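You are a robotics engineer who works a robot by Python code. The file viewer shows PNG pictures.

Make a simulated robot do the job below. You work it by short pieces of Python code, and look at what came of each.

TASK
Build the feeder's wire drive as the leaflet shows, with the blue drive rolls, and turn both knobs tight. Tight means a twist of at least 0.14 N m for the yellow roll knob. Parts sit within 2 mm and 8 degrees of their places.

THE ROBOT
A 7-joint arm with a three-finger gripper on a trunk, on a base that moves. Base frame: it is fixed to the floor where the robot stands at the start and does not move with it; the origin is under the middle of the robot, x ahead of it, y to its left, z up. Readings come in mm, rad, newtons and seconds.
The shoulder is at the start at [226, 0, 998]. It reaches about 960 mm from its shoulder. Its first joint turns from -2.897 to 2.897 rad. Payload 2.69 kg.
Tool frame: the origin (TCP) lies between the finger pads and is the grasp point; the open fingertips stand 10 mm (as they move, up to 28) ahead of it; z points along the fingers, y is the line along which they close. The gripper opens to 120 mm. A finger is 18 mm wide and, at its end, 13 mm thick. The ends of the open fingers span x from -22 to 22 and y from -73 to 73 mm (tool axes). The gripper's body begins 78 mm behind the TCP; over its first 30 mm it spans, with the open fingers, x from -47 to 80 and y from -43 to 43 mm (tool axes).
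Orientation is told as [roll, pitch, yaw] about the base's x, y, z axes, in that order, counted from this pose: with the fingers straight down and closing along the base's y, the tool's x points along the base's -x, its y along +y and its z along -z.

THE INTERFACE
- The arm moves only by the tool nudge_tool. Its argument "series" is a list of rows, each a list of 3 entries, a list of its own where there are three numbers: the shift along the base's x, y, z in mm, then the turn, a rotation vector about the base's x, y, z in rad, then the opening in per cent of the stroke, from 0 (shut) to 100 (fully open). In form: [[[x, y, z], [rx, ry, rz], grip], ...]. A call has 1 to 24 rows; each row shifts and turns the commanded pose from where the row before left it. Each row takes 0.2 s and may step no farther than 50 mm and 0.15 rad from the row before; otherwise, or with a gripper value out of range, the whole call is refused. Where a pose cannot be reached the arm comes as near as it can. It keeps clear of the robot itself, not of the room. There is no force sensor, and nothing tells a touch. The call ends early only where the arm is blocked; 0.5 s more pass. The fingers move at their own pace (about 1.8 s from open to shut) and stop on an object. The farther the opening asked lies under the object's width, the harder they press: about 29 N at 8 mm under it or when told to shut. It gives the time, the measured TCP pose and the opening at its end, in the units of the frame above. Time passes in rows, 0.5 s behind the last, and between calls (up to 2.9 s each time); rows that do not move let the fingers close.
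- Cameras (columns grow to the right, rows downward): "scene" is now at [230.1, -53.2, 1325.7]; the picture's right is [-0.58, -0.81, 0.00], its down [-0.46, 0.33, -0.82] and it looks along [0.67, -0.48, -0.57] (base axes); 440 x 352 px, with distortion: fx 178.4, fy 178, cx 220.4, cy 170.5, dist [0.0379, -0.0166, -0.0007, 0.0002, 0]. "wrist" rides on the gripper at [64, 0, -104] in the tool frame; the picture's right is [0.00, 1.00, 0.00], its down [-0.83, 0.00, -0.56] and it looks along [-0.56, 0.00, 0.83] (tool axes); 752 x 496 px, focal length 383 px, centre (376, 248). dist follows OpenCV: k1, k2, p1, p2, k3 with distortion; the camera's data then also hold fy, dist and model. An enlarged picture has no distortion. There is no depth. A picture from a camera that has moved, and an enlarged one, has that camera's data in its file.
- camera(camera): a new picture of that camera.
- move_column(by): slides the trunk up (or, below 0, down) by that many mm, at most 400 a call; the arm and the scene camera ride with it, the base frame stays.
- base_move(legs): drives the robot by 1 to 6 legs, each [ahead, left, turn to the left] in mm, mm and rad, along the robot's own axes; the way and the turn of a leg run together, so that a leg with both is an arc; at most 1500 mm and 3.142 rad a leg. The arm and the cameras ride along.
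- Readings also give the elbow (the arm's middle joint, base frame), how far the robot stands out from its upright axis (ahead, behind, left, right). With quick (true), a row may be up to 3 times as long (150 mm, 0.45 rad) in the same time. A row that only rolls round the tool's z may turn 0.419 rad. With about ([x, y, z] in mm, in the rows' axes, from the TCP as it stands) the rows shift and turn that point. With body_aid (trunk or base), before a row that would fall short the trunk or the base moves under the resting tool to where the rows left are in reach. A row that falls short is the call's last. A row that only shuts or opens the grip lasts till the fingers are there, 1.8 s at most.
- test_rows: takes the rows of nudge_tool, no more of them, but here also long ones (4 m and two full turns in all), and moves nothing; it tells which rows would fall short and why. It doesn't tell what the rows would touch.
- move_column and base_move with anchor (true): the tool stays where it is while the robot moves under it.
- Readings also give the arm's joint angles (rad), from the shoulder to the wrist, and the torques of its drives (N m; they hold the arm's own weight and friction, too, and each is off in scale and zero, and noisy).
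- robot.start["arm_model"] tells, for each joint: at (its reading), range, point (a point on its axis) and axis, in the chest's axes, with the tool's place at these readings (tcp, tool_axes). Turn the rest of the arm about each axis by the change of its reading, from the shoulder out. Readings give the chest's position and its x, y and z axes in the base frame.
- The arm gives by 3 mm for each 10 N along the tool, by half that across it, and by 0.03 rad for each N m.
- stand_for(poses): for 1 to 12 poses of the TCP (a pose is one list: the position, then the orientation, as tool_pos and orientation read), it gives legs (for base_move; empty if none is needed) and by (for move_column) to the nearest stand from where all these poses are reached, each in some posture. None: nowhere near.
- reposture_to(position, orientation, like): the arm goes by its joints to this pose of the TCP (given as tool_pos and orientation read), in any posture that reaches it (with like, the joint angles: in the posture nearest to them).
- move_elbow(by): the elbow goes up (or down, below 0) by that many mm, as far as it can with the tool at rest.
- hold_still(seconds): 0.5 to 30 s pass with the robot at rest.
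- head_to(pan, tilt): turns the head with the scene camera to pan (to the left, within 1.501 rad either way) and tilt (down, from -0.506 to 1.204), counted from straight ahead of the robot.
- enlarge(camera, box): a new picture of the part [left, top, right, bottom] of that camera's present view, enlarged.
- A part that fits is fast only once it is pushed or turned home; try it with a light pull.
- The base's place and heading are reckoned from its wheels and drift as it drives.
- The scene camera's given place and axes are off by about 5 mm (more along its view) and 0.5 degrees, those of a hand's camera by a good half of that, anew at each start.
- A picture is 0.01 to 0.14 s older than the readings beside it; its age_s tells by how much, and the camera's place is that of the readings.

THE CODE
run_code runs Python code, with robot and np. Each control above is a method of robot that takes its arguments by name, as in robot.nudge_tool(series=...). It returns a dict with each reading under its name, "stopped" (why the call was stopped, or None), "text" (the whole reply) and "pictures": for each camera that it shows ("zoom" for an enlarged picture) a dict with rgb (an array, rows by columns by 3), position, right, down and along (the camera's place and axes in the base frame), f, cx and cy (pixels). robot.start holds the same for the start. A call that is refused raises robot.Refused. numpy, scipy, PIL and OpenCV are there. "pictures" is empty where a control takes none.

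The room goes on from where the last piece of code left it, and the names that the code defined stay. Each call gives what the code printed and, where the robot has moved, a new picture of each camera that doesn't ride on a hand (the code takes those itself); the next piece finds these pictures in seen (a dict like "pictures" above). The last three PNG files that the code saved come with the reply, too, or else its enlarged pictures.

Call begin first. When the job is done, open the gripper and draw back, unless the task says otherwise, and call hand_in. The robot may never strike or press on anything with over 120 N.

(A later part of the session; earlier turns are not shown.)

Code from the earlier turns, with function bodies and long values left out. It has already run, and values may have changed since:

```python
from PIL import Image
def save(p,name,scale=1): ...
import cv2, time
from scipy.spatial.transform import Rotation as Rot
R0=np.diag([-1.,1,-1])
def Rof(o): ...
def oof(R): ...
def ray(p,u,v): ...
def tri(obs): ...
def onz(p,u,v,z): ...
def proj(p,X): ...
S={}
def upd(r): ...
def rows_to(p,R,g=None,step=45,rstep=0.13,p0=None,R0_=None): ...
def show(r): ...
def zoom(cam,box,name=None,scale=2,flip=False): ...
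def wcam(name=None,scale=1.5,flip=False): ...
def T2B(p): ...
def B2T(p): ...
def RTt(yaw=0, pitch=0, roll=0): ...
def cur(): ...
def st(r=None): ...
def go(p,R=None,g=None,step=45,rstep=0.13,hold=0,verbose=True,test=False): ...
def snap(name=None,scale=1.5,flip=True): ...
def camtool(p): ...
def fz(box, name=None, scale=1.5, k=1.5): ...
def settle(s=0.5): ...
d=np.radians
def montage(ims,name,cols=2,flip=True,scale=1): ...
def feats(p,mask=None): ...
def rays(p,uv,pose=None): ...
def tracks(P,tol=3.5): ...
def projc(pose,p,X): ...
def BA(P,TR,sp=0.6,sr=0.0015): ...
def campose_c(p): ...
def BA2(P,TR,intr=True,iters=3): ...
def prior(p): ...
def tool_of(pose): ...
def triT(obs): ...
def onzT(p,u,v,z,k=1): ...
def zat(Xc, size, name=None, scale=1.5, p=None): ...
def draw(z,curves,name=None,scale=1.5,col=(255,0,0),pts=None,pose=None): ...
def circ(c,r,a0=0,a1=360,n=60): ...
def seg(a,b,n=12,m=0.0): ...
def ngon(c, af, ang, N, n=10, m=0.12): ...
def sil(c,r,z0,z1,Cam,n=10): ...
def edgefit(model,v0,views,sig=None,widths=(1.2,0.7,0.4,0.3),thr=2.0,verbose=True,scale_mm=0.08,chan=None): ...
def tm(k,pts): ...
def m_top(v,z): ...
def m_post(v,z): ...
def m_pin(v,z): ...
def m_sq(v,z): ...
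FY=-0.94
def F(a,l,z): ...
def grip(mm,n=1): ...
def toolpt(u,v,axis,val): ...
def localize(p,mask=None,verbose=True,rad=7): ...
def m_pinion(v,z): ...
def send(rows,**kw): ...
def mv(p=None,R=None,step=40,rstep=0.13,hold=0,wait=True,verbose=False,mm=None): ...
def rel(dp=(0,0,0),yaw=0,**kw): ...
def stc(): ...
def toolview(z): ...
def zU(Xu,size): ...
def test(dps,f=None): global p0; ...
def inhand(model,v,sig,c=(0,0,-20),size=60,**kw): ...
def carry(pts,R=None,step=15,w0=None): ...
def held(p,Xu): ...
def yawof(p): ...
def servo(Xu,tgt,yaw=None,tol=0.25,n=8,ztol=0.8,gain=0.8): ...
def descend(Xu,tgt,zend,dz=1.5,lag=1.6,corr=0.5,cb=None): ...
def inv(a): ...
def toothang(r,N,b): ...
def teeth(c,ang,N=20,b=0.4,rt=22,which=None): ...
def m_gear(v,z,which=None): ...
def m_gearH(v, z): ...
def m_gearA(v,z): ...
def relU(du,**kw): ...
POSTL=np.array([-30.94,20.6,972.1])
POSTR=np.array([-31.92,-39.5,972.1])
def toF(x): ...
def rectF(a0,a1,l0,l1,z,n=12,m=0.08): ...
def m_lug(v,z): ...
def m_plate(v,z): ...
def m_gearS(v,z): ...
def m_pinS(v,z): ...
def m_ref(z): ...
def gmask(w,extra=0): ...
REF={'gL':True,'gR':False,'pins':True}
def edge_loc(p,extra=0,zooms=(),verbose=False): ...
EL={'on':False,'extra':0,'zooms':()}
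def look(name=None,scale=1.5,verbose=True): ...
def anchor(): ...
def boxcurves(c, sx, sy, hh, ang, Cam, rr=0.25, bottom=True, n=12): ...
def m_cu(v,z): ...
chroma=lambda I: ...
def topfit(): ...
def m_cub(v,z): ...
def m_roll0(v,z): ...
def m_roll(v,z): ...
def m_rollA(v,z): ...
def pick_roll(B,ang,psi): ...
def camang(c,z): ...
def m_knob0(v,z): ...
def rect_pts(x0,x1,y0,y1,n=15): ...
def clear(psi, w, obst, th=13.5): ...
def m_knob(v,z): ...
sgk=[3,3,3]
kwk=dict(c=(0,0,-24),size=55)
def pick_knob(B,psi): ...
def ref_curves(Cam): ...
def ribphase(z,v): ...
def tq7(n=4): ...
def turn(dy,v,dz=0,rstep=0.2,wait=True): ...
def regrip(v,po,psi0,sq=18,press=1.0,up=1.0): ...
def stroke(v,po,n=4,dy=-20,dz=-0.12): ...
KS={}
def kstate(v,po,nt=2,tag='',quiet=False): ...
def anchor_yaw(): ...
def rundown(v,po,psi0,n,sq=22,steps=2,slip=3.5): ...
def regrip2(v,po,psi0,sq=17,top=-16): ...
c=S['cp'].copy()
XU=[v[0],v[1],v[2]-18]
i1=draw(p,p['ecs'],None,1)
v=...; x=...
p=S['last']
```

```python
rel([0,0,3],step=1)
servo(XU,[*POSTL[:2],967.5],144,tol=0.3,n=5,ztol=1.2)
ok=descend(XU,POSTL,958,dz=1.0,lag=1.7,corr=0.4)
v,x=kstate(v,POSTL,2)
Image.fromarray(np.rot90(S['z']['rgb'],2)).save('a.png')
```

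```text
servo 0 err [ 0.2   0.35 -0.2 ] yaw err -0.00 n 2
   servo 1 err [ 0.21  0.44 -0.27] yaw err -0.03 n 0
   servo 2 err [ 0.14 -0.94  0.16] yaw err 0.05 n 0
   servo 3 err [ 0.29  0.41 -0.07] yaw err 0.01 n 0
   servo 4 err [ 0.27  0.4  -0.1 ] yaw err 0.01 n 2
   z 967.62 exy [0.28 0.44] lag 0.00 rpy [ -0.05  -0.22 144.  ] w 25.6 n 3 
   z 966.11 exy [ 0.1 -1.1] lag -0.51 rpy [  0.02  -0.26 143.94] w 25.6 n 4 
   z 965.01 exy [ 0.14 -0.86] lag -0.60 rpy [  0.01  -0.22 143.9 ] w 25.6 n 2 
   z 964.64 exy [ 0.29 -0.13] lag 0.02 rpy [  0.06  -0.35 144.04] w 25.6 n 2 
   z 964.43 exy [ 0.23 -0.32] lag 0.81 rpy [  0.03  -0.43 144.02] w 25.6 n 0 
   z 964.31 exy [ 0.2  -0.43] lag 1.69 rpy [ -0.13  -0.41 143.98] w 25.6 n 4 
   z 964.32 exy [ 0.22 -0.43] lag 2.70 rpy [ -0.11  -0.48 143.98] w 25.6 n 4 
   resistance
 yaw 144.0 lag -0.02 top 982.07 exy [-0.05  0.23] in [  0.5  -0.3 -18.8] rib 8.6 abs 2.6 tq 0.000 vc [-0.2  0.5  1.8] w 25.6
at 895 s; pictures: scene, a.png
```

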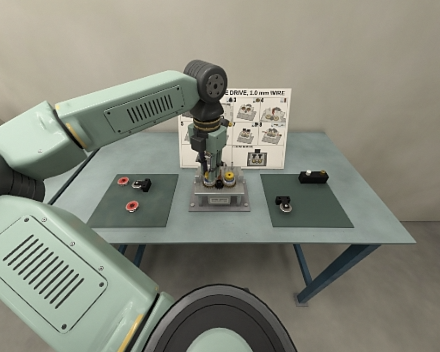

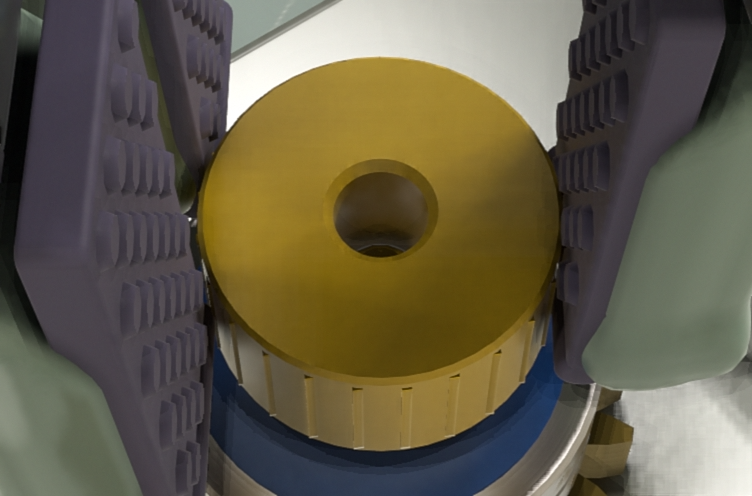

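```python
t0=time.time()
rel([0,0,0.8]);v,x=stroke(v,POSTL,2,-39.5,-0.1)
v,done=rundown(v,POSTL,144.5,6);print(time.time()-t0,done)
Image.fromarray(np.rot90(S['z']['rgb'],2)).save('a.png')
```

```text
yaw 104.6 lag 0.12 top 982.13 exy [-0.05  0.11] in [  0.5  -0.3 -18.7] rib 8.1 abs 7.8 tq 0.055 vc [-0.3  0.3  1.1] w 25.6
 yaw 65.0 lag 0.05 top 981.77 exy [0.1  0.16] in [  0.4  -0.3 -18.7] rib 9.0 abs 14.0 tq 0.040 vc [-0.2  0.5  0.8] w 25.6
stroke 0 top 981.79 -> 981.52  | slip 0.6 tq 0.070 lag -0.30 | slip -0.7 tq 0.060 lag -0.32 in [ -0.3  -0.2 -17.8] w 25.0
stroke 1 top 981.89 -> 981.41  | slip 0.4 tq 0.085 lag 0.02 | slip -0.2 tq 0.065 lag 0.35 in [ -0.3  -0.3 -18.6] w 25.2
stroke 2 top 981.29 -> 981.05  | slip 1.3 tq 0.050 lag -0.10 | slip 0.1 tq 0.050 lag -0.20 in [ -0.2  -0.3 -18.3] w 25.1
stroke 3 top 981.04 -> 980.92  | slip 0.5 tq 0.050 lag 0.14 | slip -0.0 tq -0.005 lag 0.16 in [ -0.2  -0.3 -18.1] w 25.1
stroke 4 top 980.86 -> 980.67  | slip 0.6 tq 0.035 lag -0.01 | slip 0.3 tq 0.070 lag -0.19 in [ -0.5  -0.2 -17.4] w 25.5
stroke 5 top 980.66 -> 980.52  | slip 0.1 tq 0.075 lag 0.27 | slip 0.3 tq 0.020 lag 0.44 in [ -0.5  -0.3 -19.2] w 25.0
179.70962357521057 False
at 973 s; pictures: scene, a.png
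```

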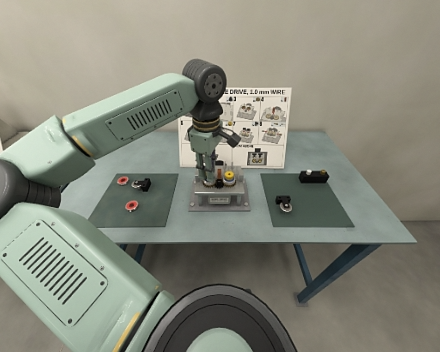

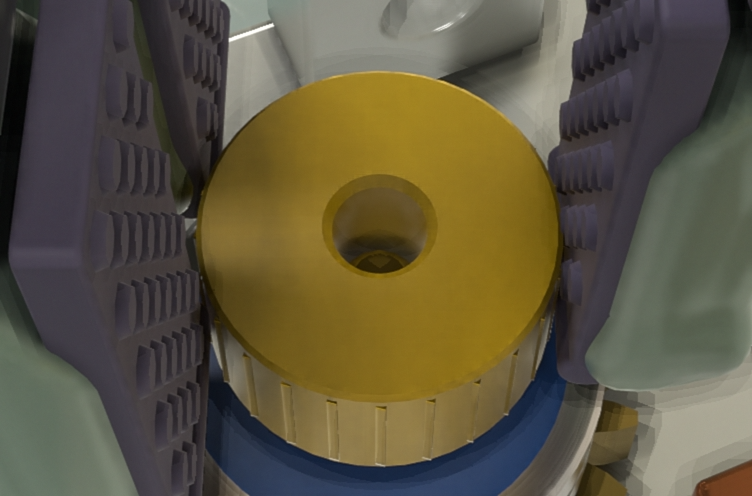

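```python
t0=time.time();v,done=rundown(v,POSTL,144.5,8);print(time.time()-t0,done)
Image.fromarray(np.rot90(S['z']['rgb'],2)).save('a.png')
```

```text
stroke 0 top 980.43 -> 980.22  | slip 0.2 tq 0.085 lag -0.14 | slip 0.7 tq 0.050 lag -0.22 in [ -1.1  -0.4 -17.8] w 25.8
stroke 1 top 980.22 -> 979.99  | slip -0.5 tq 0.075 lag 0.21 | slip 2.0 tq 0.045 lag -0.12 in [ -0.6  -0.3 -18.6] w 25.4
stroke 2 top 980.03 -> 979.81  | slip 0.5 tq 0.095 lag 0.37 | slip -0.6 tq 0.065 lag 0.27 in [ -0.1  -0.2 -18.5] w 25.3
stroke 3 top 979.75 -> 979.62  | slip 1.0 tq 0.070 lag 0.18 | slip -0.2 tq 0.045 lag 0.09 in [ -0.6  -0.3 -17.7] w 25.5
stroke 4 top 979.48 -> 979.49  | slip 0.5 tq 0.045 lag 0.10 | slip -0.0 tq 0.030 lag -0.11 in [ -0.3  -0.3 -17.8] w 25.3
stroke 5 top 979.75 -> 979.18  | slip 0.4 tq 0.025 lag 0.14 | slip 0.6 tq 0.020 lag 0.31 in [ -0.2  -0.3 -18.5] w 25.3
stroke 6 top 979.42 -> 978.98  | slip 0.2 tq 0.085 lag 0.05 | slip 1.0 tq 0.055 lag -0.21 in [ -0.8  -0.3 -18.5] w 25.6
stroke 7 top 979.00 -> 978.86  | slip -0.2 tq 0.050 lag 0.29 | slip -0.2 tq 0.010 lag 0.21 in [  0.   -0.3 -18.1] w 25.1
204.37376880645752 False
at 1069 s; pictures: scene, a.png
```

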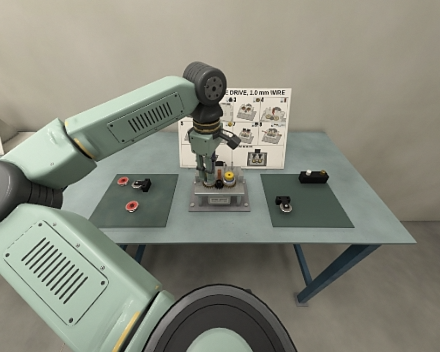

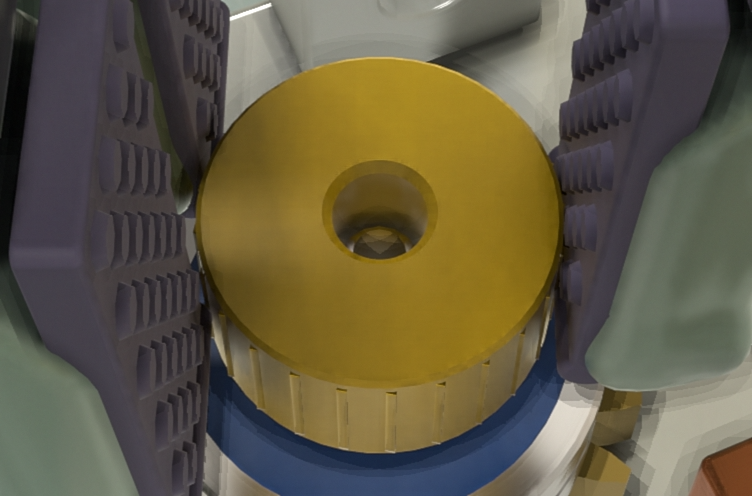

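```python
t0=time.time();v,done=rundown(v,POSTL,144.5,6,steps=4,slip=3);print(time.time()-t0,done)
Image.fromarray(np.rot90(S['z']['rgb'],2)).save('a.png')
```

```text
stroke 0 top 978.72 -> 978.66  | slip -0.7 tq 0.055 lag -0.22 | slip 0.1 tq 0.090 lag -0.24 | slip 0.3 tq 0.050 lag 0.03 | slip 0.2 tq 0.025 lag -0.15 in [ -0.2  -0.3 -18.4] w 25.2
stroke 1 top 978.48 -> 978.35  | slip 0.5 tq 0.070 lag -0.05 | slip -0.4 tq 0.055 lag 0.21 | slip 0.4 tq 0.010 lag 0.35 | slip 0.3 tq 0.080 lag 0.04 in [ -0.5  -0.3 -18.1] w 25.3
stroke 2 top 978.35 -> 978.13  | slip 0.3 tq -0.015 lag -0.01 | slip 0.2 tq 0.015 lag 0.33 | slip -0.4 tq 0.025 lag 0.17 | slip -0.1 tq 0.045 lag 0.19 in [ -0.1  -0.2 -17.9] w 25.3
stroke 3 top 978.04  | slip -2.6 tq 0.065 lag -0.00 | slip 2.2 tq 0.030 lag 0.11 | slip 4.1 tq 0.130 lag -0.00 STOP at yaw 85.2
137.61053371429443 True
at 1127 s; pictures: scene, a.png
```

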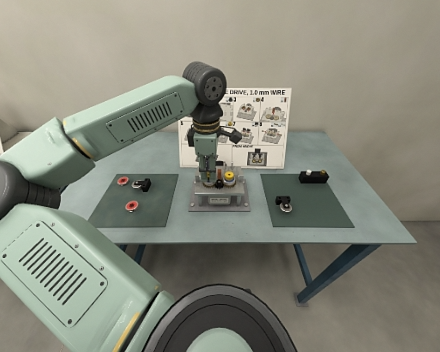

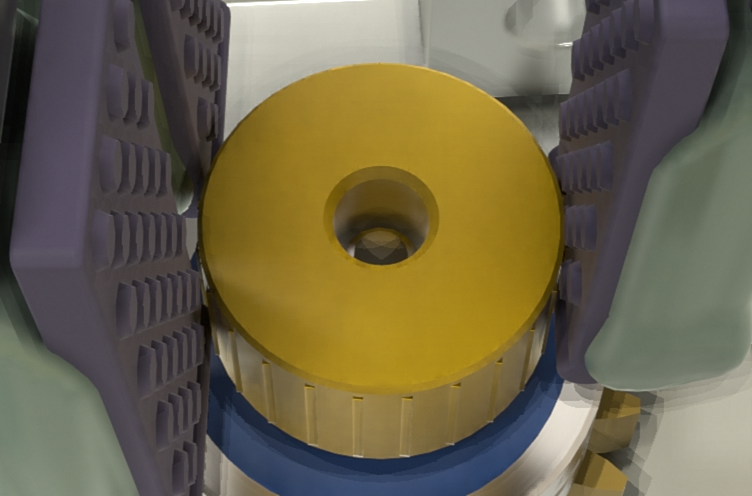

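```python
v,x=regrip2(v,POSTL,130)
for i in range(10):
    turn(-4,v);v,x=kstate(v,POSTL,6)
    if KS['t']>0.36: break
Image.fromarray(np.rot90(S['z']['rgb'],2)).save('a.png')
```

```text
open yaw 127.1 lag 0.06 top 978.10 exy [0.05 0.53] in [ -0.5  -0.6 -18.9] rib 11.3 abs 3.3 tq 0.040 vc [ 0.3 -3.9  2.6] w 31.5
open yaw 127.1 lag 0.08 top 977.98 exy [0.06 0.55] in [  0.3  -1.2 -16.9] rib 11.3 abs 3.3 tq nan vc [-0.  -4.7  2.9] w 31.5
open yaw 127.1 lag 0.05 top 977.93 exy [0.08 0.61] in [  0.1   0.3 -15.9] rib 11.1 abs 3.1 tq nan vc [ 0.7 -4.4  2.7] w 31.5
shut yaw 127.2 lag 0.16 top 977.98 exy [0.06 0.46] in [  0.1  -0.3 -15.9] rib 11.1 abs 3.2 tq 0.077 vc [ 0.3 -4.9  2.7] w 25.1
 yaw 123.2 lag 0.21 top 978.21 exy [0.04 0.44] in [  0.1  -0.3 -15.8] rib 11.5 abs 14.7 tq 0.208 vc [ 0.2 -4.9  2.9] w 25.1
 yaw 119.2 lag 0.15 top 978.21 exy [0.11 0.48] in [  0.1  -0.3 -15.8] rib 12.0 abs 11.2 tq 0.242 vc [ 0.3 -4.9  2.9] w 25.1
 yaw 115.0 lag 0.04 top 978.35 exy [-0.    0.37] in [  0.2  -0.3 -15.8] rib 12.7 abs 7.7 tq 0.295 vc [ 0.1 -5.   3. ] w 25.1
 yaw 111.3 lag 0.25 top 978.27 exy [0.03 0.34] in [  0.3  -0.3 -15.9] rib 13.5 abs 4.8 tq 0.297 vc [ 0.2 -5.2  3. ] w 25.1
 yaw 107.2 lag 0.17 top 978.24 exy [0.03 0.5 ] in [  0.3  -0.3 -15.8] rib 14.9 abs 2.0 tq 0.273 vc [ 0.3 -5.1  2.9] w 25.1
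 yaw 103.5 lag 0.53 top 978.28 exy [-0.14  0.25] in [ -0.1  -0.3 -15.8] rib 3.6 abs 2.1 tq 0.320 vc [-0.1 -4.8  2.9] w 25.1
 yaw 99.5 lag 0.46 top 978.38 exy [-0.02  0.31] in [ -0.1  -0.3 -15.8] rib 7.7 abs 2.1 tq 0.348 vc [ 0.  -4.9  3. ] w 25.1
 yaw 95.3 lag 0.31 top 978.29 exy [-0.13  0.27] in [  0.2  -0.2 -15.7] rib 12.0 abs 2.3 tq 0.312 vc [ 0.1 -5.1  2.9] w 25.1
 yaw 91.6 lag 0.64 top 978.44 exy [-0.1  0.2] in [ -0.2  -0.2 -15.8] rib 0.6 abs 2.2 tq 0.295 vc [ 0.1 -4.9  3.1] w 25.1
 yaw 87.3 lag 0.32 top 978.32 exy [-0.14  0.11] in [ -0.2  -0.2 -15.7] rib 5.1 abs 2.5 tq 0.293 vc [ 0.2 -4.9  2.9] w 25.1
at 1182 s; pictures: scene, a.png
```

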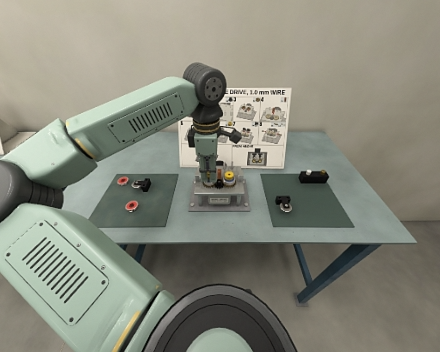

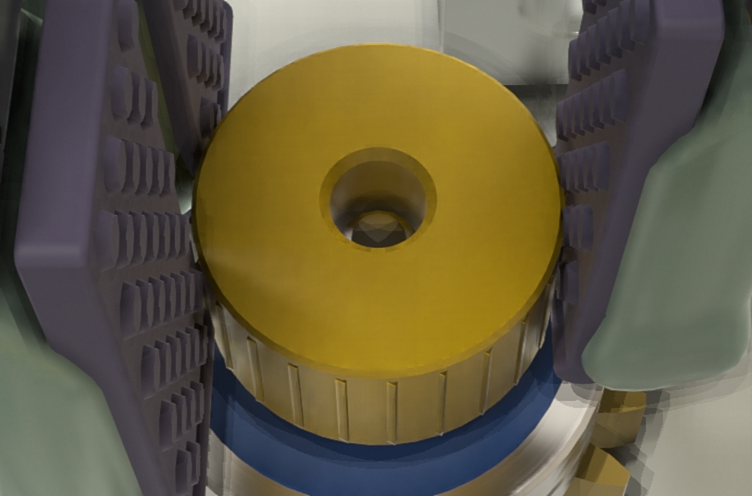

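```python
grip(32);settle();v,x=kstate(v,POSTL,4,'released');KLABS=(KS['rib']+KS['yaw'])%15
anchor();rel([0,0,42],step=8,wait=False);EL.update(on=False,extra=0)
mv([-45,-10,1040],RTt(d(FY)),wait=False,mm=100);mv([-70,-10,1025]);p=look();anchor();zat(F(0,0,962),130,'b.png',1.3)
AR=np.array([-54.7,-217.1,891.5]);AV=[]
mv([-60,-120,1035],wait=False);mv([-60,-217,1010],wait=False)
for P,y in [([-55,-217,975],0),([-100,-217,965],0),([-65,-240,965],70)]:
    mv(P,RTt(d(y)));p=look();AV.append(zat(AR-[20,0,10],105))
montage([z['rgb'] for z in AV]+[p['rgb']],'a.png')
```

```text
released yaw 87.3 lag 0.27 top 978.22 exy [-0.25  0.12] in [ -0.2  -0.1 -15.7] rib 5.1 abs 2.4 tq 0.023 vc [-0.  -4.9  2.8] w 32.6
  loc n=99 TCP [ -69.77   -9.09 1024.14] rpy [ 0.14 -0.11 -1.29] | vis-cmd [ 0.23  0.91 -0.86] [ 0.14 -0.11 -0.35] edge [0. 0. 0.]
  loc n=29 TCP [ -54.97 -215.06  975.09] rpy [ 0.18 -0.16  0.08] | vis-cmd [0.03 1.94 0.09] [ 0.18 -0.16  0.08] edge [0. 0. 0.]
  loc n=6 TCP [ -99.8  -214.14  963.94] rpy [ 0.14 -0.12  0.07] | vis-cmd [ 0.2   2.86 -1.06] [ 0.14 -0.12  0.07] edge [0. 0. 0.]
  loc n=0 TCP [ -65.34 -239.43  965.42] rpy [ 0.28  0.02 70.17] | vis-cmd [-0.34  0.57  0.42] [0.07 0.27 0.17] edge [0. 0. 0.]
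at 1198 s; pictures: scene, b.png, a.png
```

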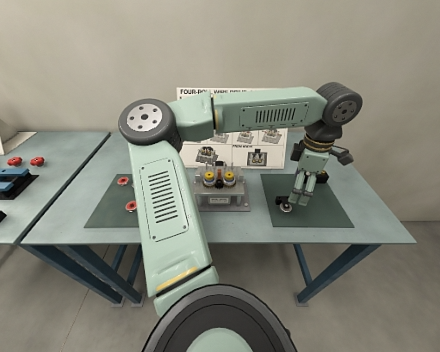

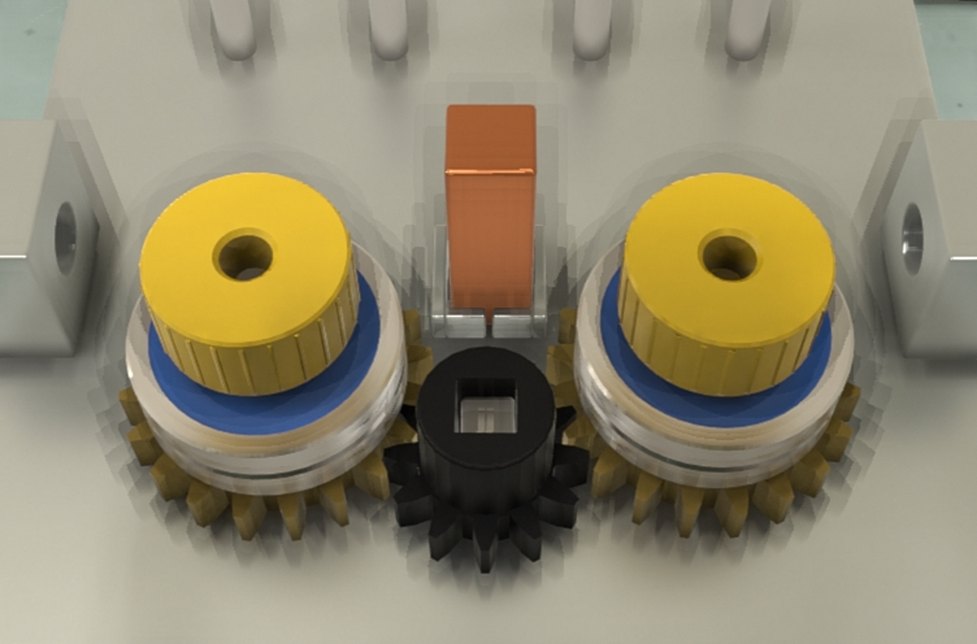

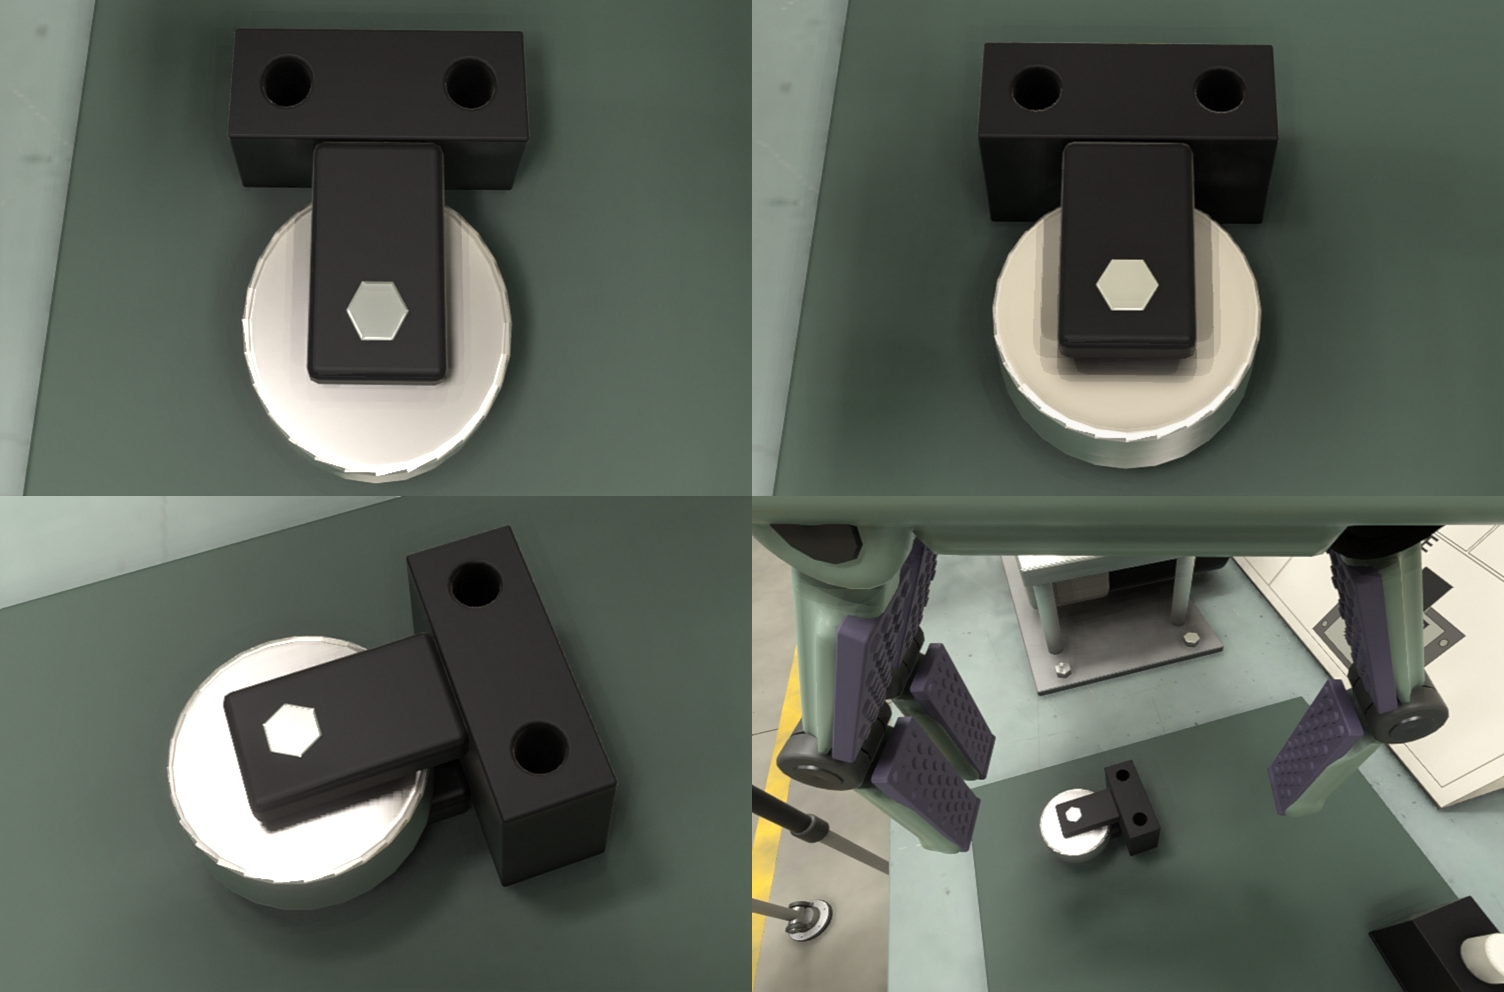

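```python
print(triT([(AV[0],378,83),(AV[1],1128-752,89),(AV[2],506,663-496)]),triT([(AV[0],377.5,311),(AV[1],1127.5-752,285),(AV[2],291,730-496)]))
def xf(v,cs,pitch=0,roll=0):
    Rm=Rot.from_euler('xyz',np.radians([roll,pitch,v[3]])).as_matrix();return [c@Rm.T+np.array(v[:3]) for c in cs]
def arm_local(D):
    hr,bx,by,hb,hz,af,H_=D
    return [circ([0,13,0],hr,n=24),circ([0,-13,0],hr,n=24),seg([bx,-by,0],[bx,by,0],20,.05)]+[seg([-bx,s*by,0],[bx,s*by,0],8,.1) for s in(1,-1)]+ngon([hb,0,hz],af,0,6,5)+[seg([-bx,s*11,-H_],[-bx,s*(by-1),-H_],6) for s in(1,-1)]
def m_arm0(v,z): return xf(v,arm_local(v[4:]))
ims=[]
for z,c in zip(AV[:2],[(378,83),(1128-752,89)]):
    c0=onzT(z,*c,891.5)
    va=edgefit(m_arm0,[*c0,-0.6,3.7,8,21,-30.5,1.5,7,28],[z],sig=[2,2,1,3,.5,1,1,2,.3,1,2],thr=1,widths=(1,0.6,0.4,0.3));ims.append(draw(z,m_arm0(va,z),None,1))
montage(ims,'a.png',flip=False)
```

```text
(array([ -55.418, -217.042,  893.147]), array([0.344, 0.346, 0.232])) (array([ -85.275, -217.008,  893.88 ]), array([0.434, 0.356, 0.19 ]))
  fit [ -54.46 -217.42  891.55   -0.32    3.57    7.65   20.83  -30.28    1.5     6.88   27.93] inl 118/126 med 0.019 sd [0.23 0.04 0.67 0.09 0.04 0.07 0.09 0.14 0.3  0.08 0.47]
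  fit [ -54.72 -217.05  891.39   -0.27    3.52    7.59   20.83  -30.44    1.5     7.03   27.34] inl 114/126 med 0.017 sd [0.39 0.04 0.63 0.09 0.04 0.08 0.09 0.18 0.3  0.08 0.3 ]
at 1198 s; pictures: a.png
```

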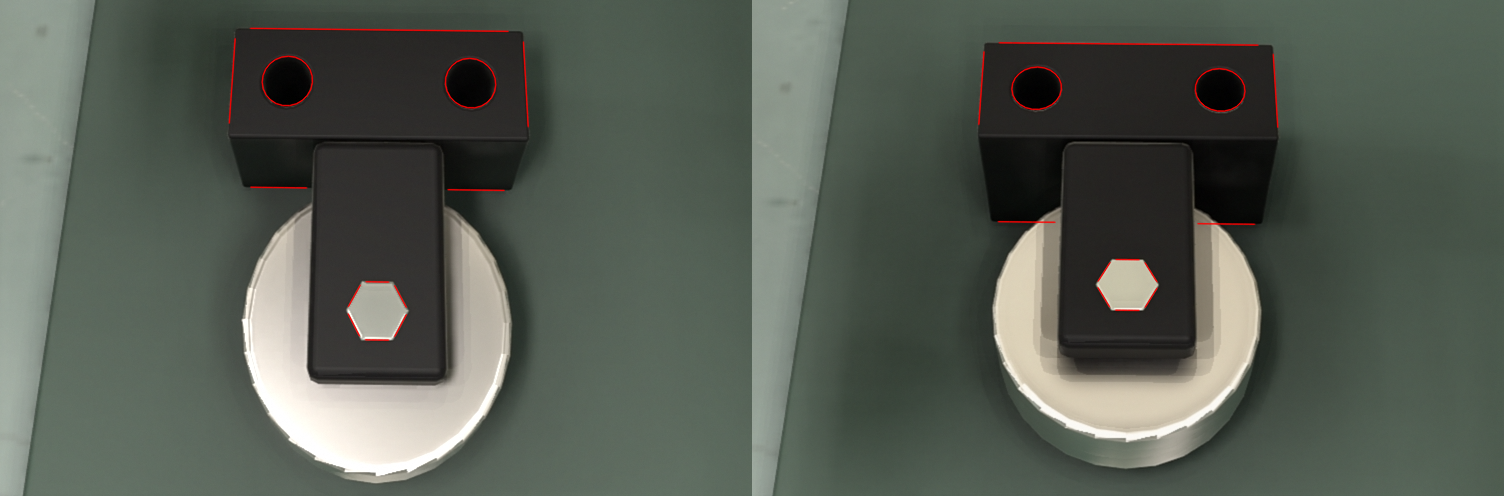

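```python
AD=[3.55,7.62,20.83,-30.36,1.5,6.95,27.5]
AL=arm_local(AD);ALH=AL[:3]+AL[5:11]+[circ([-30.4,0,-19.7],18.35,140,220,24)]
def m_arm(v,z): return xf(v,ALH,v[4])
sga=[3,3,3,3,2];kwa=dict(c=(-15,0,-16),size=100)
def pick_arm(B,psi):
    mv([B[0],B[1],S['cp'][2]],RTt(d(psi)),wait=False,mm=54);mv([B[0],B[1],930],step=15,verbose=True)
    p=look();z=zat(B-S['cR']@R0@np.array([15,0,8]),105);v=edgefit(m_arm,[*B,psi,0],[z],sig=[3,3,1,3,.01],thr=1,widths=(2,1.5,1,0.5,0.3))
    i0=draw(z,m_arm(v,z),None,1)
    e=v[:3]-held(p,[0,-0.4,-10]);print(e)
    rel(e,yaw=v[3]-yawof(p),step=6,verbose=True)
    v,i1=inhand(m_arm,[0,-0.4,-10,0,0],[3,3,3,3,.01],**kwa)
    for k in range(2):
        if abs(v[0])>0.8 or abs(v[1]+0.4)>1:
            relU([v[0],v[1]+0.4,0]);v,i1=inhand(m_arm,[0,-0.4,v[2],v[3],0],[3,3,3,3,.01],**kwa)
    grip(38);settle();grip(33.5);settle();stc()
    v,i2=inhand(m_arm,v,sga,**kwa)
    rel([0,0,5],step=1.5,verbose=True);v,i3=inhand(m_arm,v,sga,**kwa)
    settle(2);rel([0,0,5],step=5,verbose=True);v,i4=inhand(m_arm,v,sga,**kwa)
    montage([i0,i1,i2,i4],'a.png',flip=False);return v
v=pick_arm(np.array([-54.6,-217.2,891.5]),-0.3)
```

```text
t=1202.1 cmd [ -54.6 -217.2  930. ] [-0.   0.  -0.3] read-cmd [-0.9  1.   2.2] [-0.1  0.2  0.3] w 53.9 q6,7 [1.691, 1.609] tq7 0.03
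  loc n=2 TCP [ -55.04 -216.22  931.4 ] rpy [-0.    0.12 -0.01] | vis-cmd [-0.44  0.98  1.4 ] [0.   0.12 0.29] edge [0. 0. 0.]
  fit [ -54.31 -216.89  891.87   -0.35   -0.  ] inl 88/122 med 0.026 sd [0.09 0.06 0.23 0.12 0.01]
[  0.742  -0.27  -29.529]
t=1203.9 cmd [ -53.86 -217.47  900.47] [-0.    0.   -0.64] read-cmd [-2.2  0.4  0.1] [0.  0.2 0.2] w 53.9 q6,7 [1.655, 1.613] tq7 0.02
  fit [-0.33 -0.62 -9.56  0.18  0.  ] inl 90/122 med 0.027 sd [0.1  0.06 0.19 0.12 0.01]
t=1206.0 cmd [ -53.86 -217.47  900.47] [-0.    0.   -0.64] read-cmd [-2.3  0.5  0.1] [0.  0.2 0.2] w 41.9 q6,7 [1.655, 1.613] tq7 0.03
  fit [-0.41 -0.62 -9.53  0.22  0.14] inl 88/122 med 0.027 sd [0.23 0.06 0.43 0.12 0.64]
t=1207.8 cmd [ -53.86 -217.47  905.47] [-0.    0.   -0.64] read-cmd [-0.2  1.4 -1.2] [0.  0.1 0.2] w 41.9 q6,7 [1.66, 1.614] tq7 0.08
  fit [-0.41 -0.61 -9.53  0.23  0.12] inl 90/122 med 0.023 sd [0.21 0.05 0.4  0.12 0.6 ]
t=1210.8 cmd [ -53.86 -217.47  910.47] [-0.    0.   -0.64] read-cmd [-0.5  0.7  0.1] [0.1 0.1 0.2] w 41.9 q6,7 [1.667, 1.614] tq7 0.04
  fit [-0.42 -0.61 -9.5   0.24  0.11] inl 89/122 med 0.024 sd [0.21 0.05 0.4  0.11 0.6 ]
at 1211 s; pictures: scene, a.png
```

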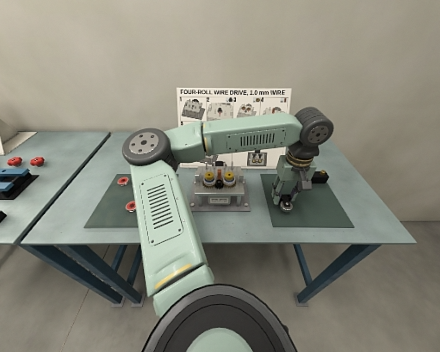

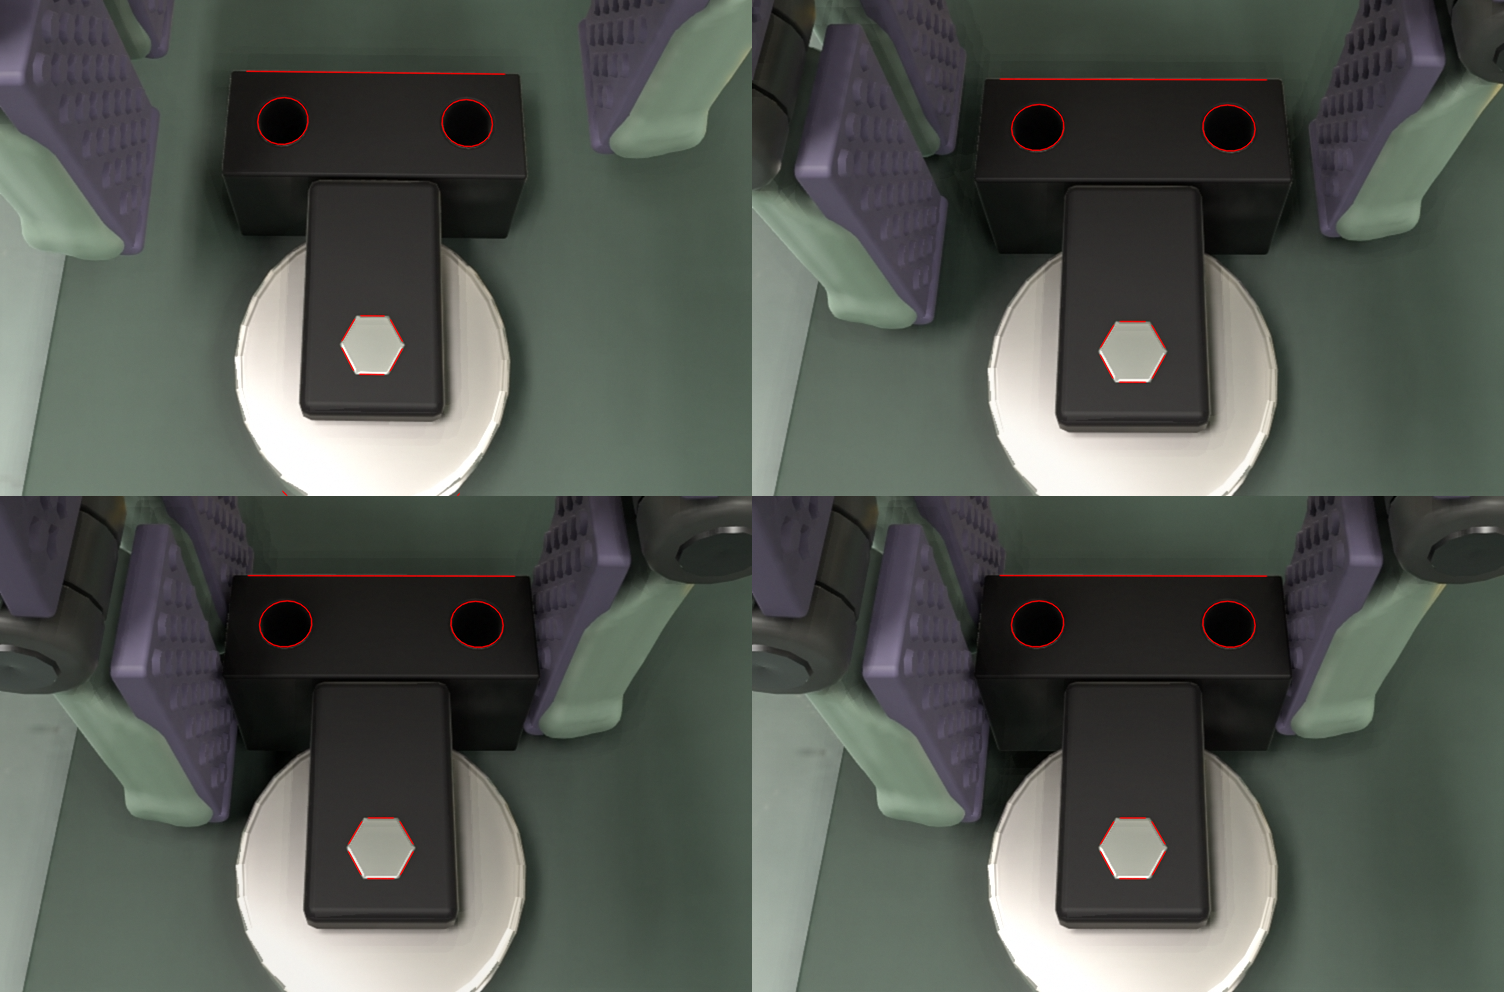

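```python
def m_pr(v,z): return [circ([v[0],v[1],883.2],v[2],40,100,20),circ([v[0],v[1],883.2],v[2],260,320,20),circ([v[0],v[1],871.8],v[2],130,230,30)]
for z in AV[:2]: edgefit(m_pr,[-85,-217,18.2],[z],thr=1)
PR_=np.array([35.57,-40.71,971.7]);PL_=np.array([36.62,19.37,971.8])
c=S['cp'].copy()
carry([[c[0],c[1],965],[-30,-205,1035]])
carry([[PR_[0],PR_[1],1035]],RTt(d(FY-0.23)));carry([[PR_[0],PR_[1],1018]],step=8);stc()
v,i1=inhand(m_arm,v,[3,3,.3,3,.5],**kwa)
XU=[v[0],v[1],v[2]-28];yw=FY-v[3];TG=PR_+[0.15,0,0]
servo(XU,[*TG[:2],973.5],yw,tol=0.5,n=5)
ok=descend(XU,TG,954,dz=2,lag=1.8,corr=0.3)
v2,i2=inhand(m_arm,v,sga,**kwa);save(S['last'],'b.png');zat(F(30,-30,960),70,'a.png',1.3)
```

```text
fit [ -84.44 -217.3    17.98] inl 63/70 med 0.043 sd [0.04 0.04 0.03]
  fit [ -84.47 -216.91   17.98] inl 70/70 med 0.038 sd [0.04 0.04 0.03]
t=1218.7 cmd [  35.57  -40.71 1018.  ] [-0.    0.   -1.17] read-cmd [ 0.7 -0.1 -0.3] [-0.1  0.1  0.2] w 41.9 q6,7 [1.82, 2.157] tq7 0.03
  fit [-0.37 -0.61 -9.52  0.25 -0.04] inl 91/122 med 0.030 sd [0.11 0.05 0.21 0.12 0.34]
   servo 0 err [ 0.09  0.8  -7.78] yaw err -0.25 n 34
   servo 1 err [-0.13 -0.09  0.26] yaw err -0.29 n 24
   z 973.17 exy [-0.22 -0.07] lag 0.00 rpy [-0.02  0.06 -0.9 ] w 41.9 n 24 
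   z 970.54 exy [0.46 0.02] lag -0.62 rpy [-0.07  0.08 -0.97] w 41.9 n 22 
   z 968.08 exy [0.47 0.1 ] lag -1.09 rpy [-0.04  0.1  -0.95] w 41.9 n 26 
   z 966.25 exy [0.42 0.07] lag -0.91 rpy [-0.04  0.15 -0.95] w 41.9 n 33 
   z 963.24 exy [-0.07  0.3 ] lag -1.93 rpy [-0.04  0.09 -0.92] w 41.9 n 29 
   z 961.88 exy [-0.01 -0.4 ] lag -1.28 rpy [-0.02  0.14 -0.91] w 41.9 n 27 
   z 959.79 exy [0.04 0.41] lag -1.38 rpy [ 0.01  0.13 -0.97] w 41.9 n 30 
   z 957.70 exy [-0.11 -0.69] lag -1.46 rpy [-0.06  0.07 -1.03] w 41.9 n 30 
   z 956.31 exy [0.07 0.54] lag -0.86 rpy [ 0.03  0.12 -0.91] w 41.9 n 28 
   z 954.47 exy [-0.    0.51] lag -0.70 rpy [-0.07  0.1  -0.93] w 41.9 n 22 
   z 953.01 exy [0.11 0.5 ] lag -0.99 rpy [-0.04  0.1  -0.92] w 41.9 n 30 
  fit [-0.26 -0.56 -9.76  0.32 -0.35] inl 83/122 med 0.027 sd [0.22 0.06 0.42 0.12 0.64]
at 1233 s; pictures: scene, b.png, a.png
```

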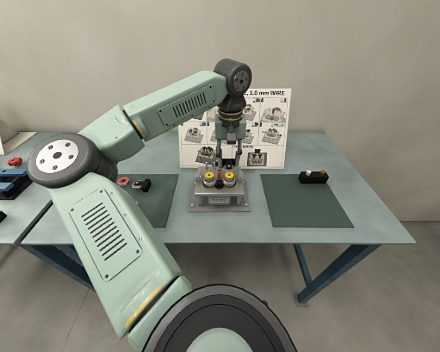

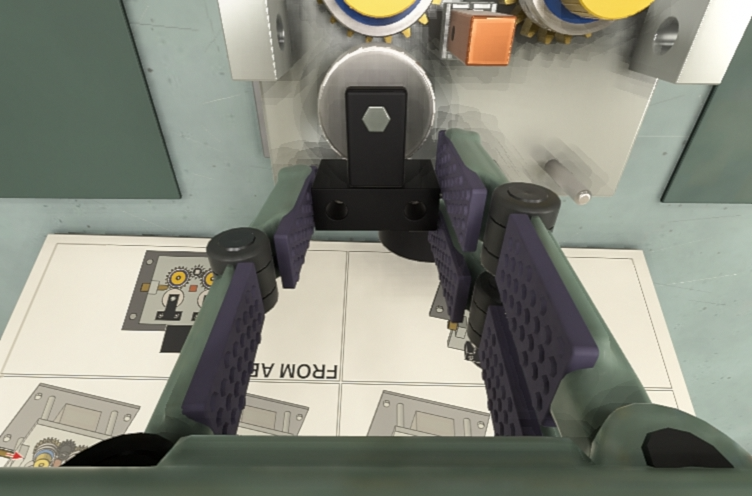

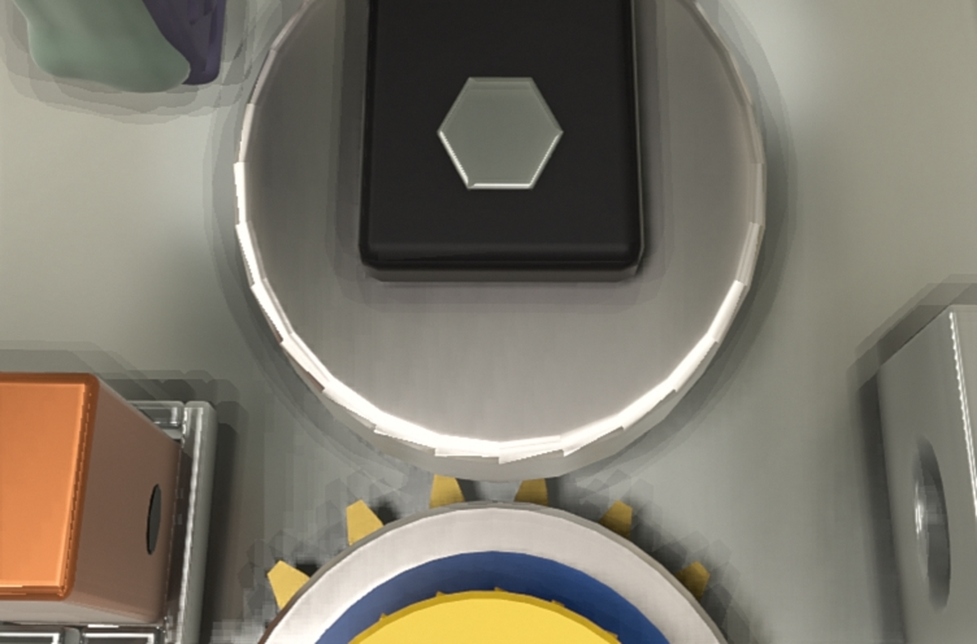

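```python
ok=descend(XU,TG,935,dz=1.5,lag=3.0,corr=0.25)
v2,i2=inhand(m_arm,v,sga,**kwa);Image.fromarray(i2).save('a.png')
zb=held(S['last'],[v2[0],v2[1],v2[2]-28])[2];print(zb)
```

```text
z 953.01 exy [0.09 0.51] lag 0.00 rpy [-0.04  0.1  -0.92] w 41.9 n 28 
   z 950.55 exy [-0.04 -0.57] lag -0.95 rpy [-0.06  0.1  -0.93] w 41.9 n 27 
   z 949.08 exy [ 0.24 -0.5 ] lag -0.93 rpy [-0.04  0.07 -1.02] w 41.9 n 22 
   z 947.98 exy [-0.1   0.43] lag -0.53 rpy [-0.02  0.13 -0.97] w 41.9 n 30 
   z 946.32 exy [0.16 0.29] lag -0.68 rpy [-0.02  0.04 -0.96] w 41.9 n 23 
   z 944.46 exy [-0.28  0.3 ] lag -1.04 rpy [-0.09  0.11 -1.03] w 41.9 n 26 
   z 943.23 exy [0.02 0.37] lag -0.77 rpy [-0.03  0.14 -0.96] w 41.9 n 32 
   z 941.71 exy [-0.03  0.31] lag -0.79 rpy [-0.01  0.18 -0.98] w 41.9 n 26 
   z 939.38 exy [-0.14  0.42] lag -1.63 rpy [-0.12  0.11 -0.95] w 41.9 n 24 
   z 939.30 exy [-0.2   0.45] lag -0.21 rpy [-0.01  0.19 -0.97] w 41.9 n 25 
   z 939.29 exy [-0.2   0.21] lag 1.29 rpy [-0.08  0.16 -0.93] w 41.9 n 25 
   z 939.24 exy [-0.2   0.17] lag 2.73 rpy [-0.06  0.02 -0.94] w 41.9 n 24 
   z 939.43 exy [-0.06  0.16] lag 4.43 rpy [-0.02 -0.04 -0.93] w 41.9 n 30 
   resistance
  fit [-0.12 -0.58 -9.96  0.34 -0.19] inl 74/122 med 0.058 sd [0.24 0.06 0.47 0.14 0.68]
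938.9962587233472
at 1247 s; pictures: scene, a.png
```

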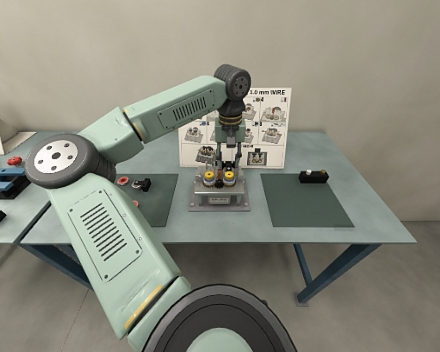

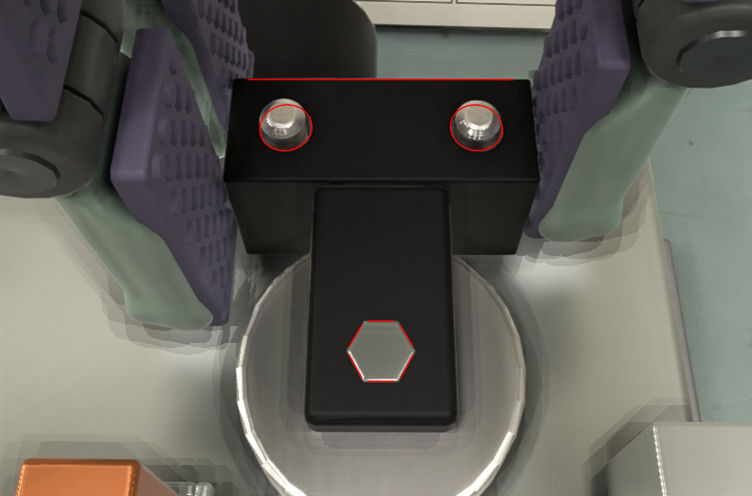

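```python
rel([0,0,5.2],step=1.5);grip(46.5);settle()
rel([0,0,48],step=8,wait=False)
mv([10,100,1035],RTt(d(90)),wait=False);mv([22,245,1010],RTt(d(180)),wait=False);mv([22.6,249.7,975],RTt(d(266.3)),verbose=True);p=look();anchor()
kwa=dict(c=(-18,0,-16),size=110)
v=pick_arm(np.array([22.6,249.7,891.5]),266.3)
```

```text
t=1260.1 cmd [ 22.6 249.7 975. ] [  0.    0.  -93.7] read-cmd [ 0.5 -1.7 -1.1] [-0.  -0.1 -0. ] w 46.5 q6,7 [1.623, -1.789] tq7 0.12
  loc n=0 TCP [ 22.73 247.02 973.24] rpy [  0.01   0.   -93.69] | vis-cmd [ 0.13 -2.68 -1.76] [ 0.   -0.01  0.01] edge [0. 0. 0.]
t=1262.2 cmd [ 22.6 249.7 930. ] [  0.    0.  -93.7] read-cmd [-0.2 -0.5  1.5] [-0.  -0.1 -0. ] w 53.5 q6,7 [1.56, -1.803] tq7 0.07
  loc n=0 TCP [ 22.5  249.61 931.2 ] rpy [  0.1    0.04 -93.7 ] | vis-cmd [-0.1  -0.09  1.2 ] [ 0.03 -0.11  0.  ] edge [0. 0. 0.]
  fit [ 22.35 249.46 891.24 266.25  -0.  ] inl 88/122 med 0.049 sd [0.06 0.1  0.24 0.13 0.01]
[  0.238  -0.18  -29.964]
t=1264.1 cmd [ 22.84 249.52 900.04] [  0.     0.   -93.75] read-cmd [-0.4  0.6 -0.1] [-0.  -0.1  0. ] w 53.5 q6,7 [1.527, -1.82] tq7 0.04
  fit [  1.17  -0.31 -10.18  -0.    -0.  ] inl 78/122 med 0.096 sd [0.06 0.07 0.13 0.16 0.01]
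  fit [  0.13  -0.37 -10.14  -0.    -0.  ] inl 73/122 med 0.096 sd [0.07 0.07 0.16 0.16 0.01]
t=1267.2 cmd [ 22.85 248.35 900.04] [  0.     0.   -93.75] read-cmd [0.6 0.1 0.1] [0.  0.1 0. ] w 41.9 q6,7 [1.527, -1.826] tq7 0.01
  fit [ -0.77  -0.63 -10.68  -0.14  -3.29] inl 94/122 med 0.049 sd [0.07 0.06 0.15 0.12 0.19]
t=1268.8 cmd [ 22.85 248.35 905.04] [  0.     0.   -93.75] read-cmd [-0.7 -1.1  0.7] [-0.1  0.1  0. ] w 41.9 q6,7 [1.532, -1.824] tq7 0.1
  fit [ -0.77  -0.64 -10.67  -0.13  -3.36] inl 94/122 med 0.047 sd [0.07 0.06 0.15 0.12 0.19]
t=1271.9 cmd [ 22.85 248.35 910.04] [  0.     0.   -93.75] read-cmd [-0.  -0.4 -0.1] [-0.1  0.1  0. ] w 41.9 q6,7 [1.539, -1.82] tq7 0.05
  fit [ -0.76  -0.62 -10.69  -0.11  -3.4 ] inl 95/122 med 0.047 sd [0.07 0.06 0.15 0.12 0.19]
at 1272 s; pictures: scene, a.png
```

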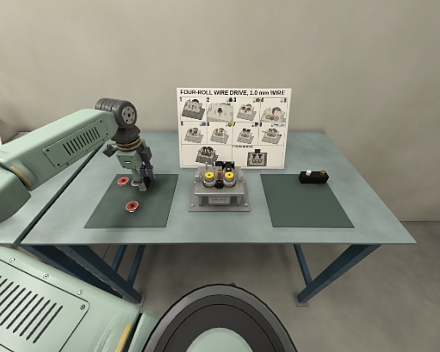

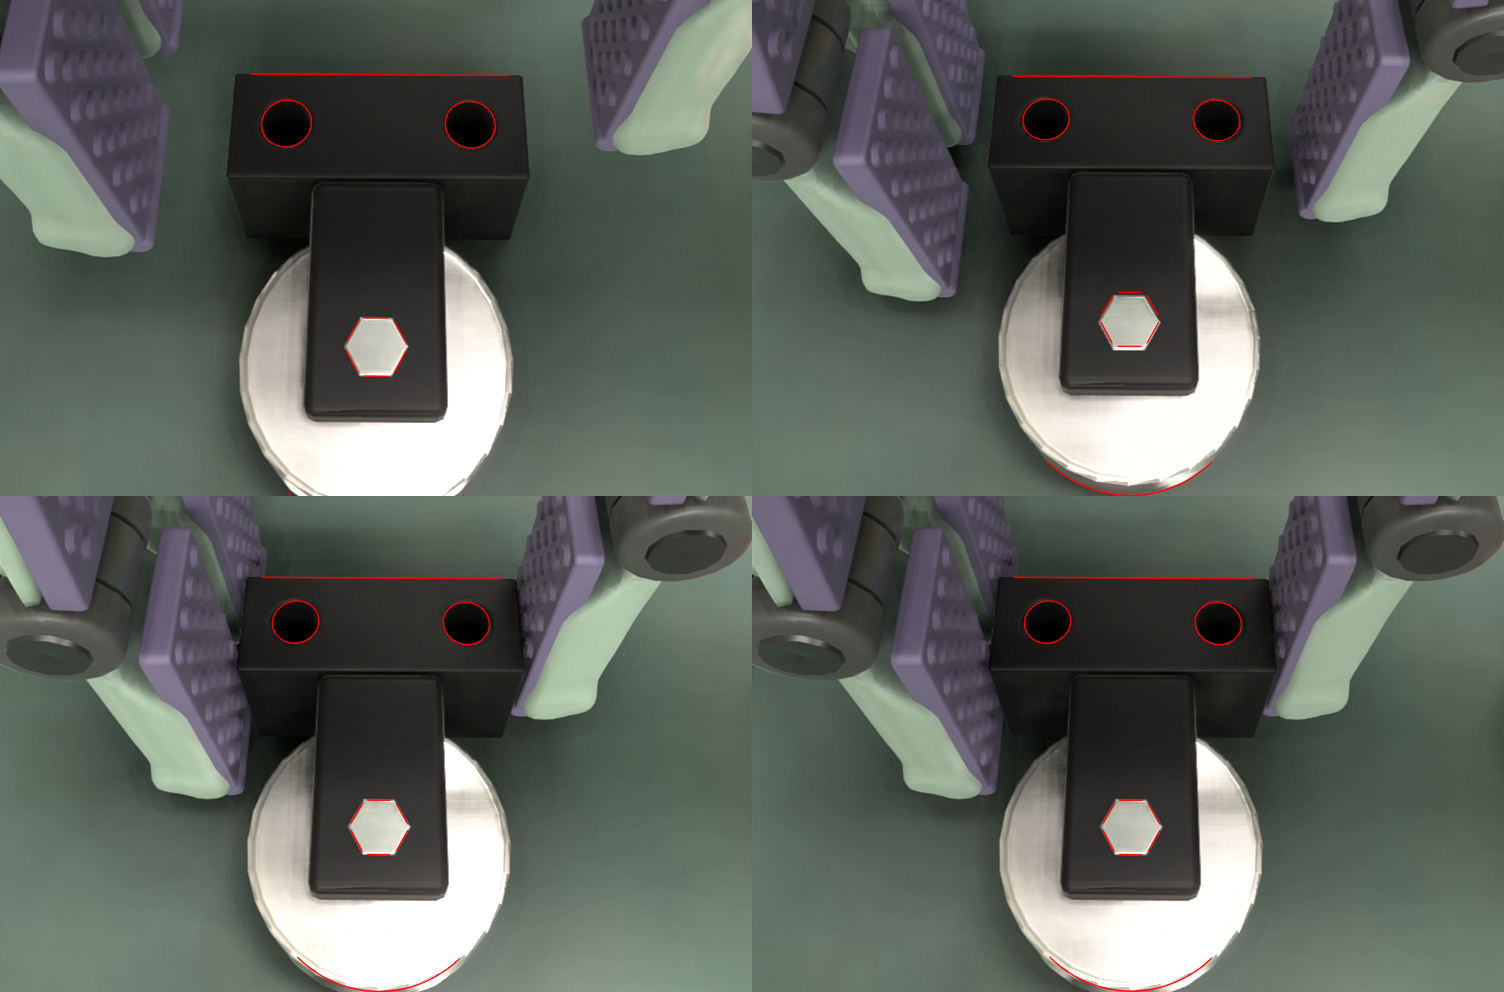

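```python
ALH=AL[:3]+AL[5:13]+[circ([-29.9,0,-19.7],17.98,140,220,24)]
v,i1=inhand(m_arm,[-0.4,-0.6,-10,0,0],sga,**kwa);Image.fromarray(i1).save('a.png')
c=S['cp'].copy()
if abs(v[4])<1:
    carry([[c[0],c[1],965],[20,230,1035]])
    carry([[10,200,1035]],RTt(d(180)));carry([[10,150,1035]],RTt(d(90)));carry([[PL_[0],PL_[1],1035]],RTt(d(FY)));carry([[PL_[0],PL_[1],1018]],step=8);stc()
    v,i2=inhand(m_arm,v,[3,3,.3,3,.5],**kwa);montage([i1,i2],'a.png',flip=False)
```

```text
fit [-1.25 -0.65 -9.69 -0.15 -1.75] inl 100/134 med 0.038 sd [0.06 0.06 0.14 0.12 0.18]
at 1272 s; pictures: a.png
```

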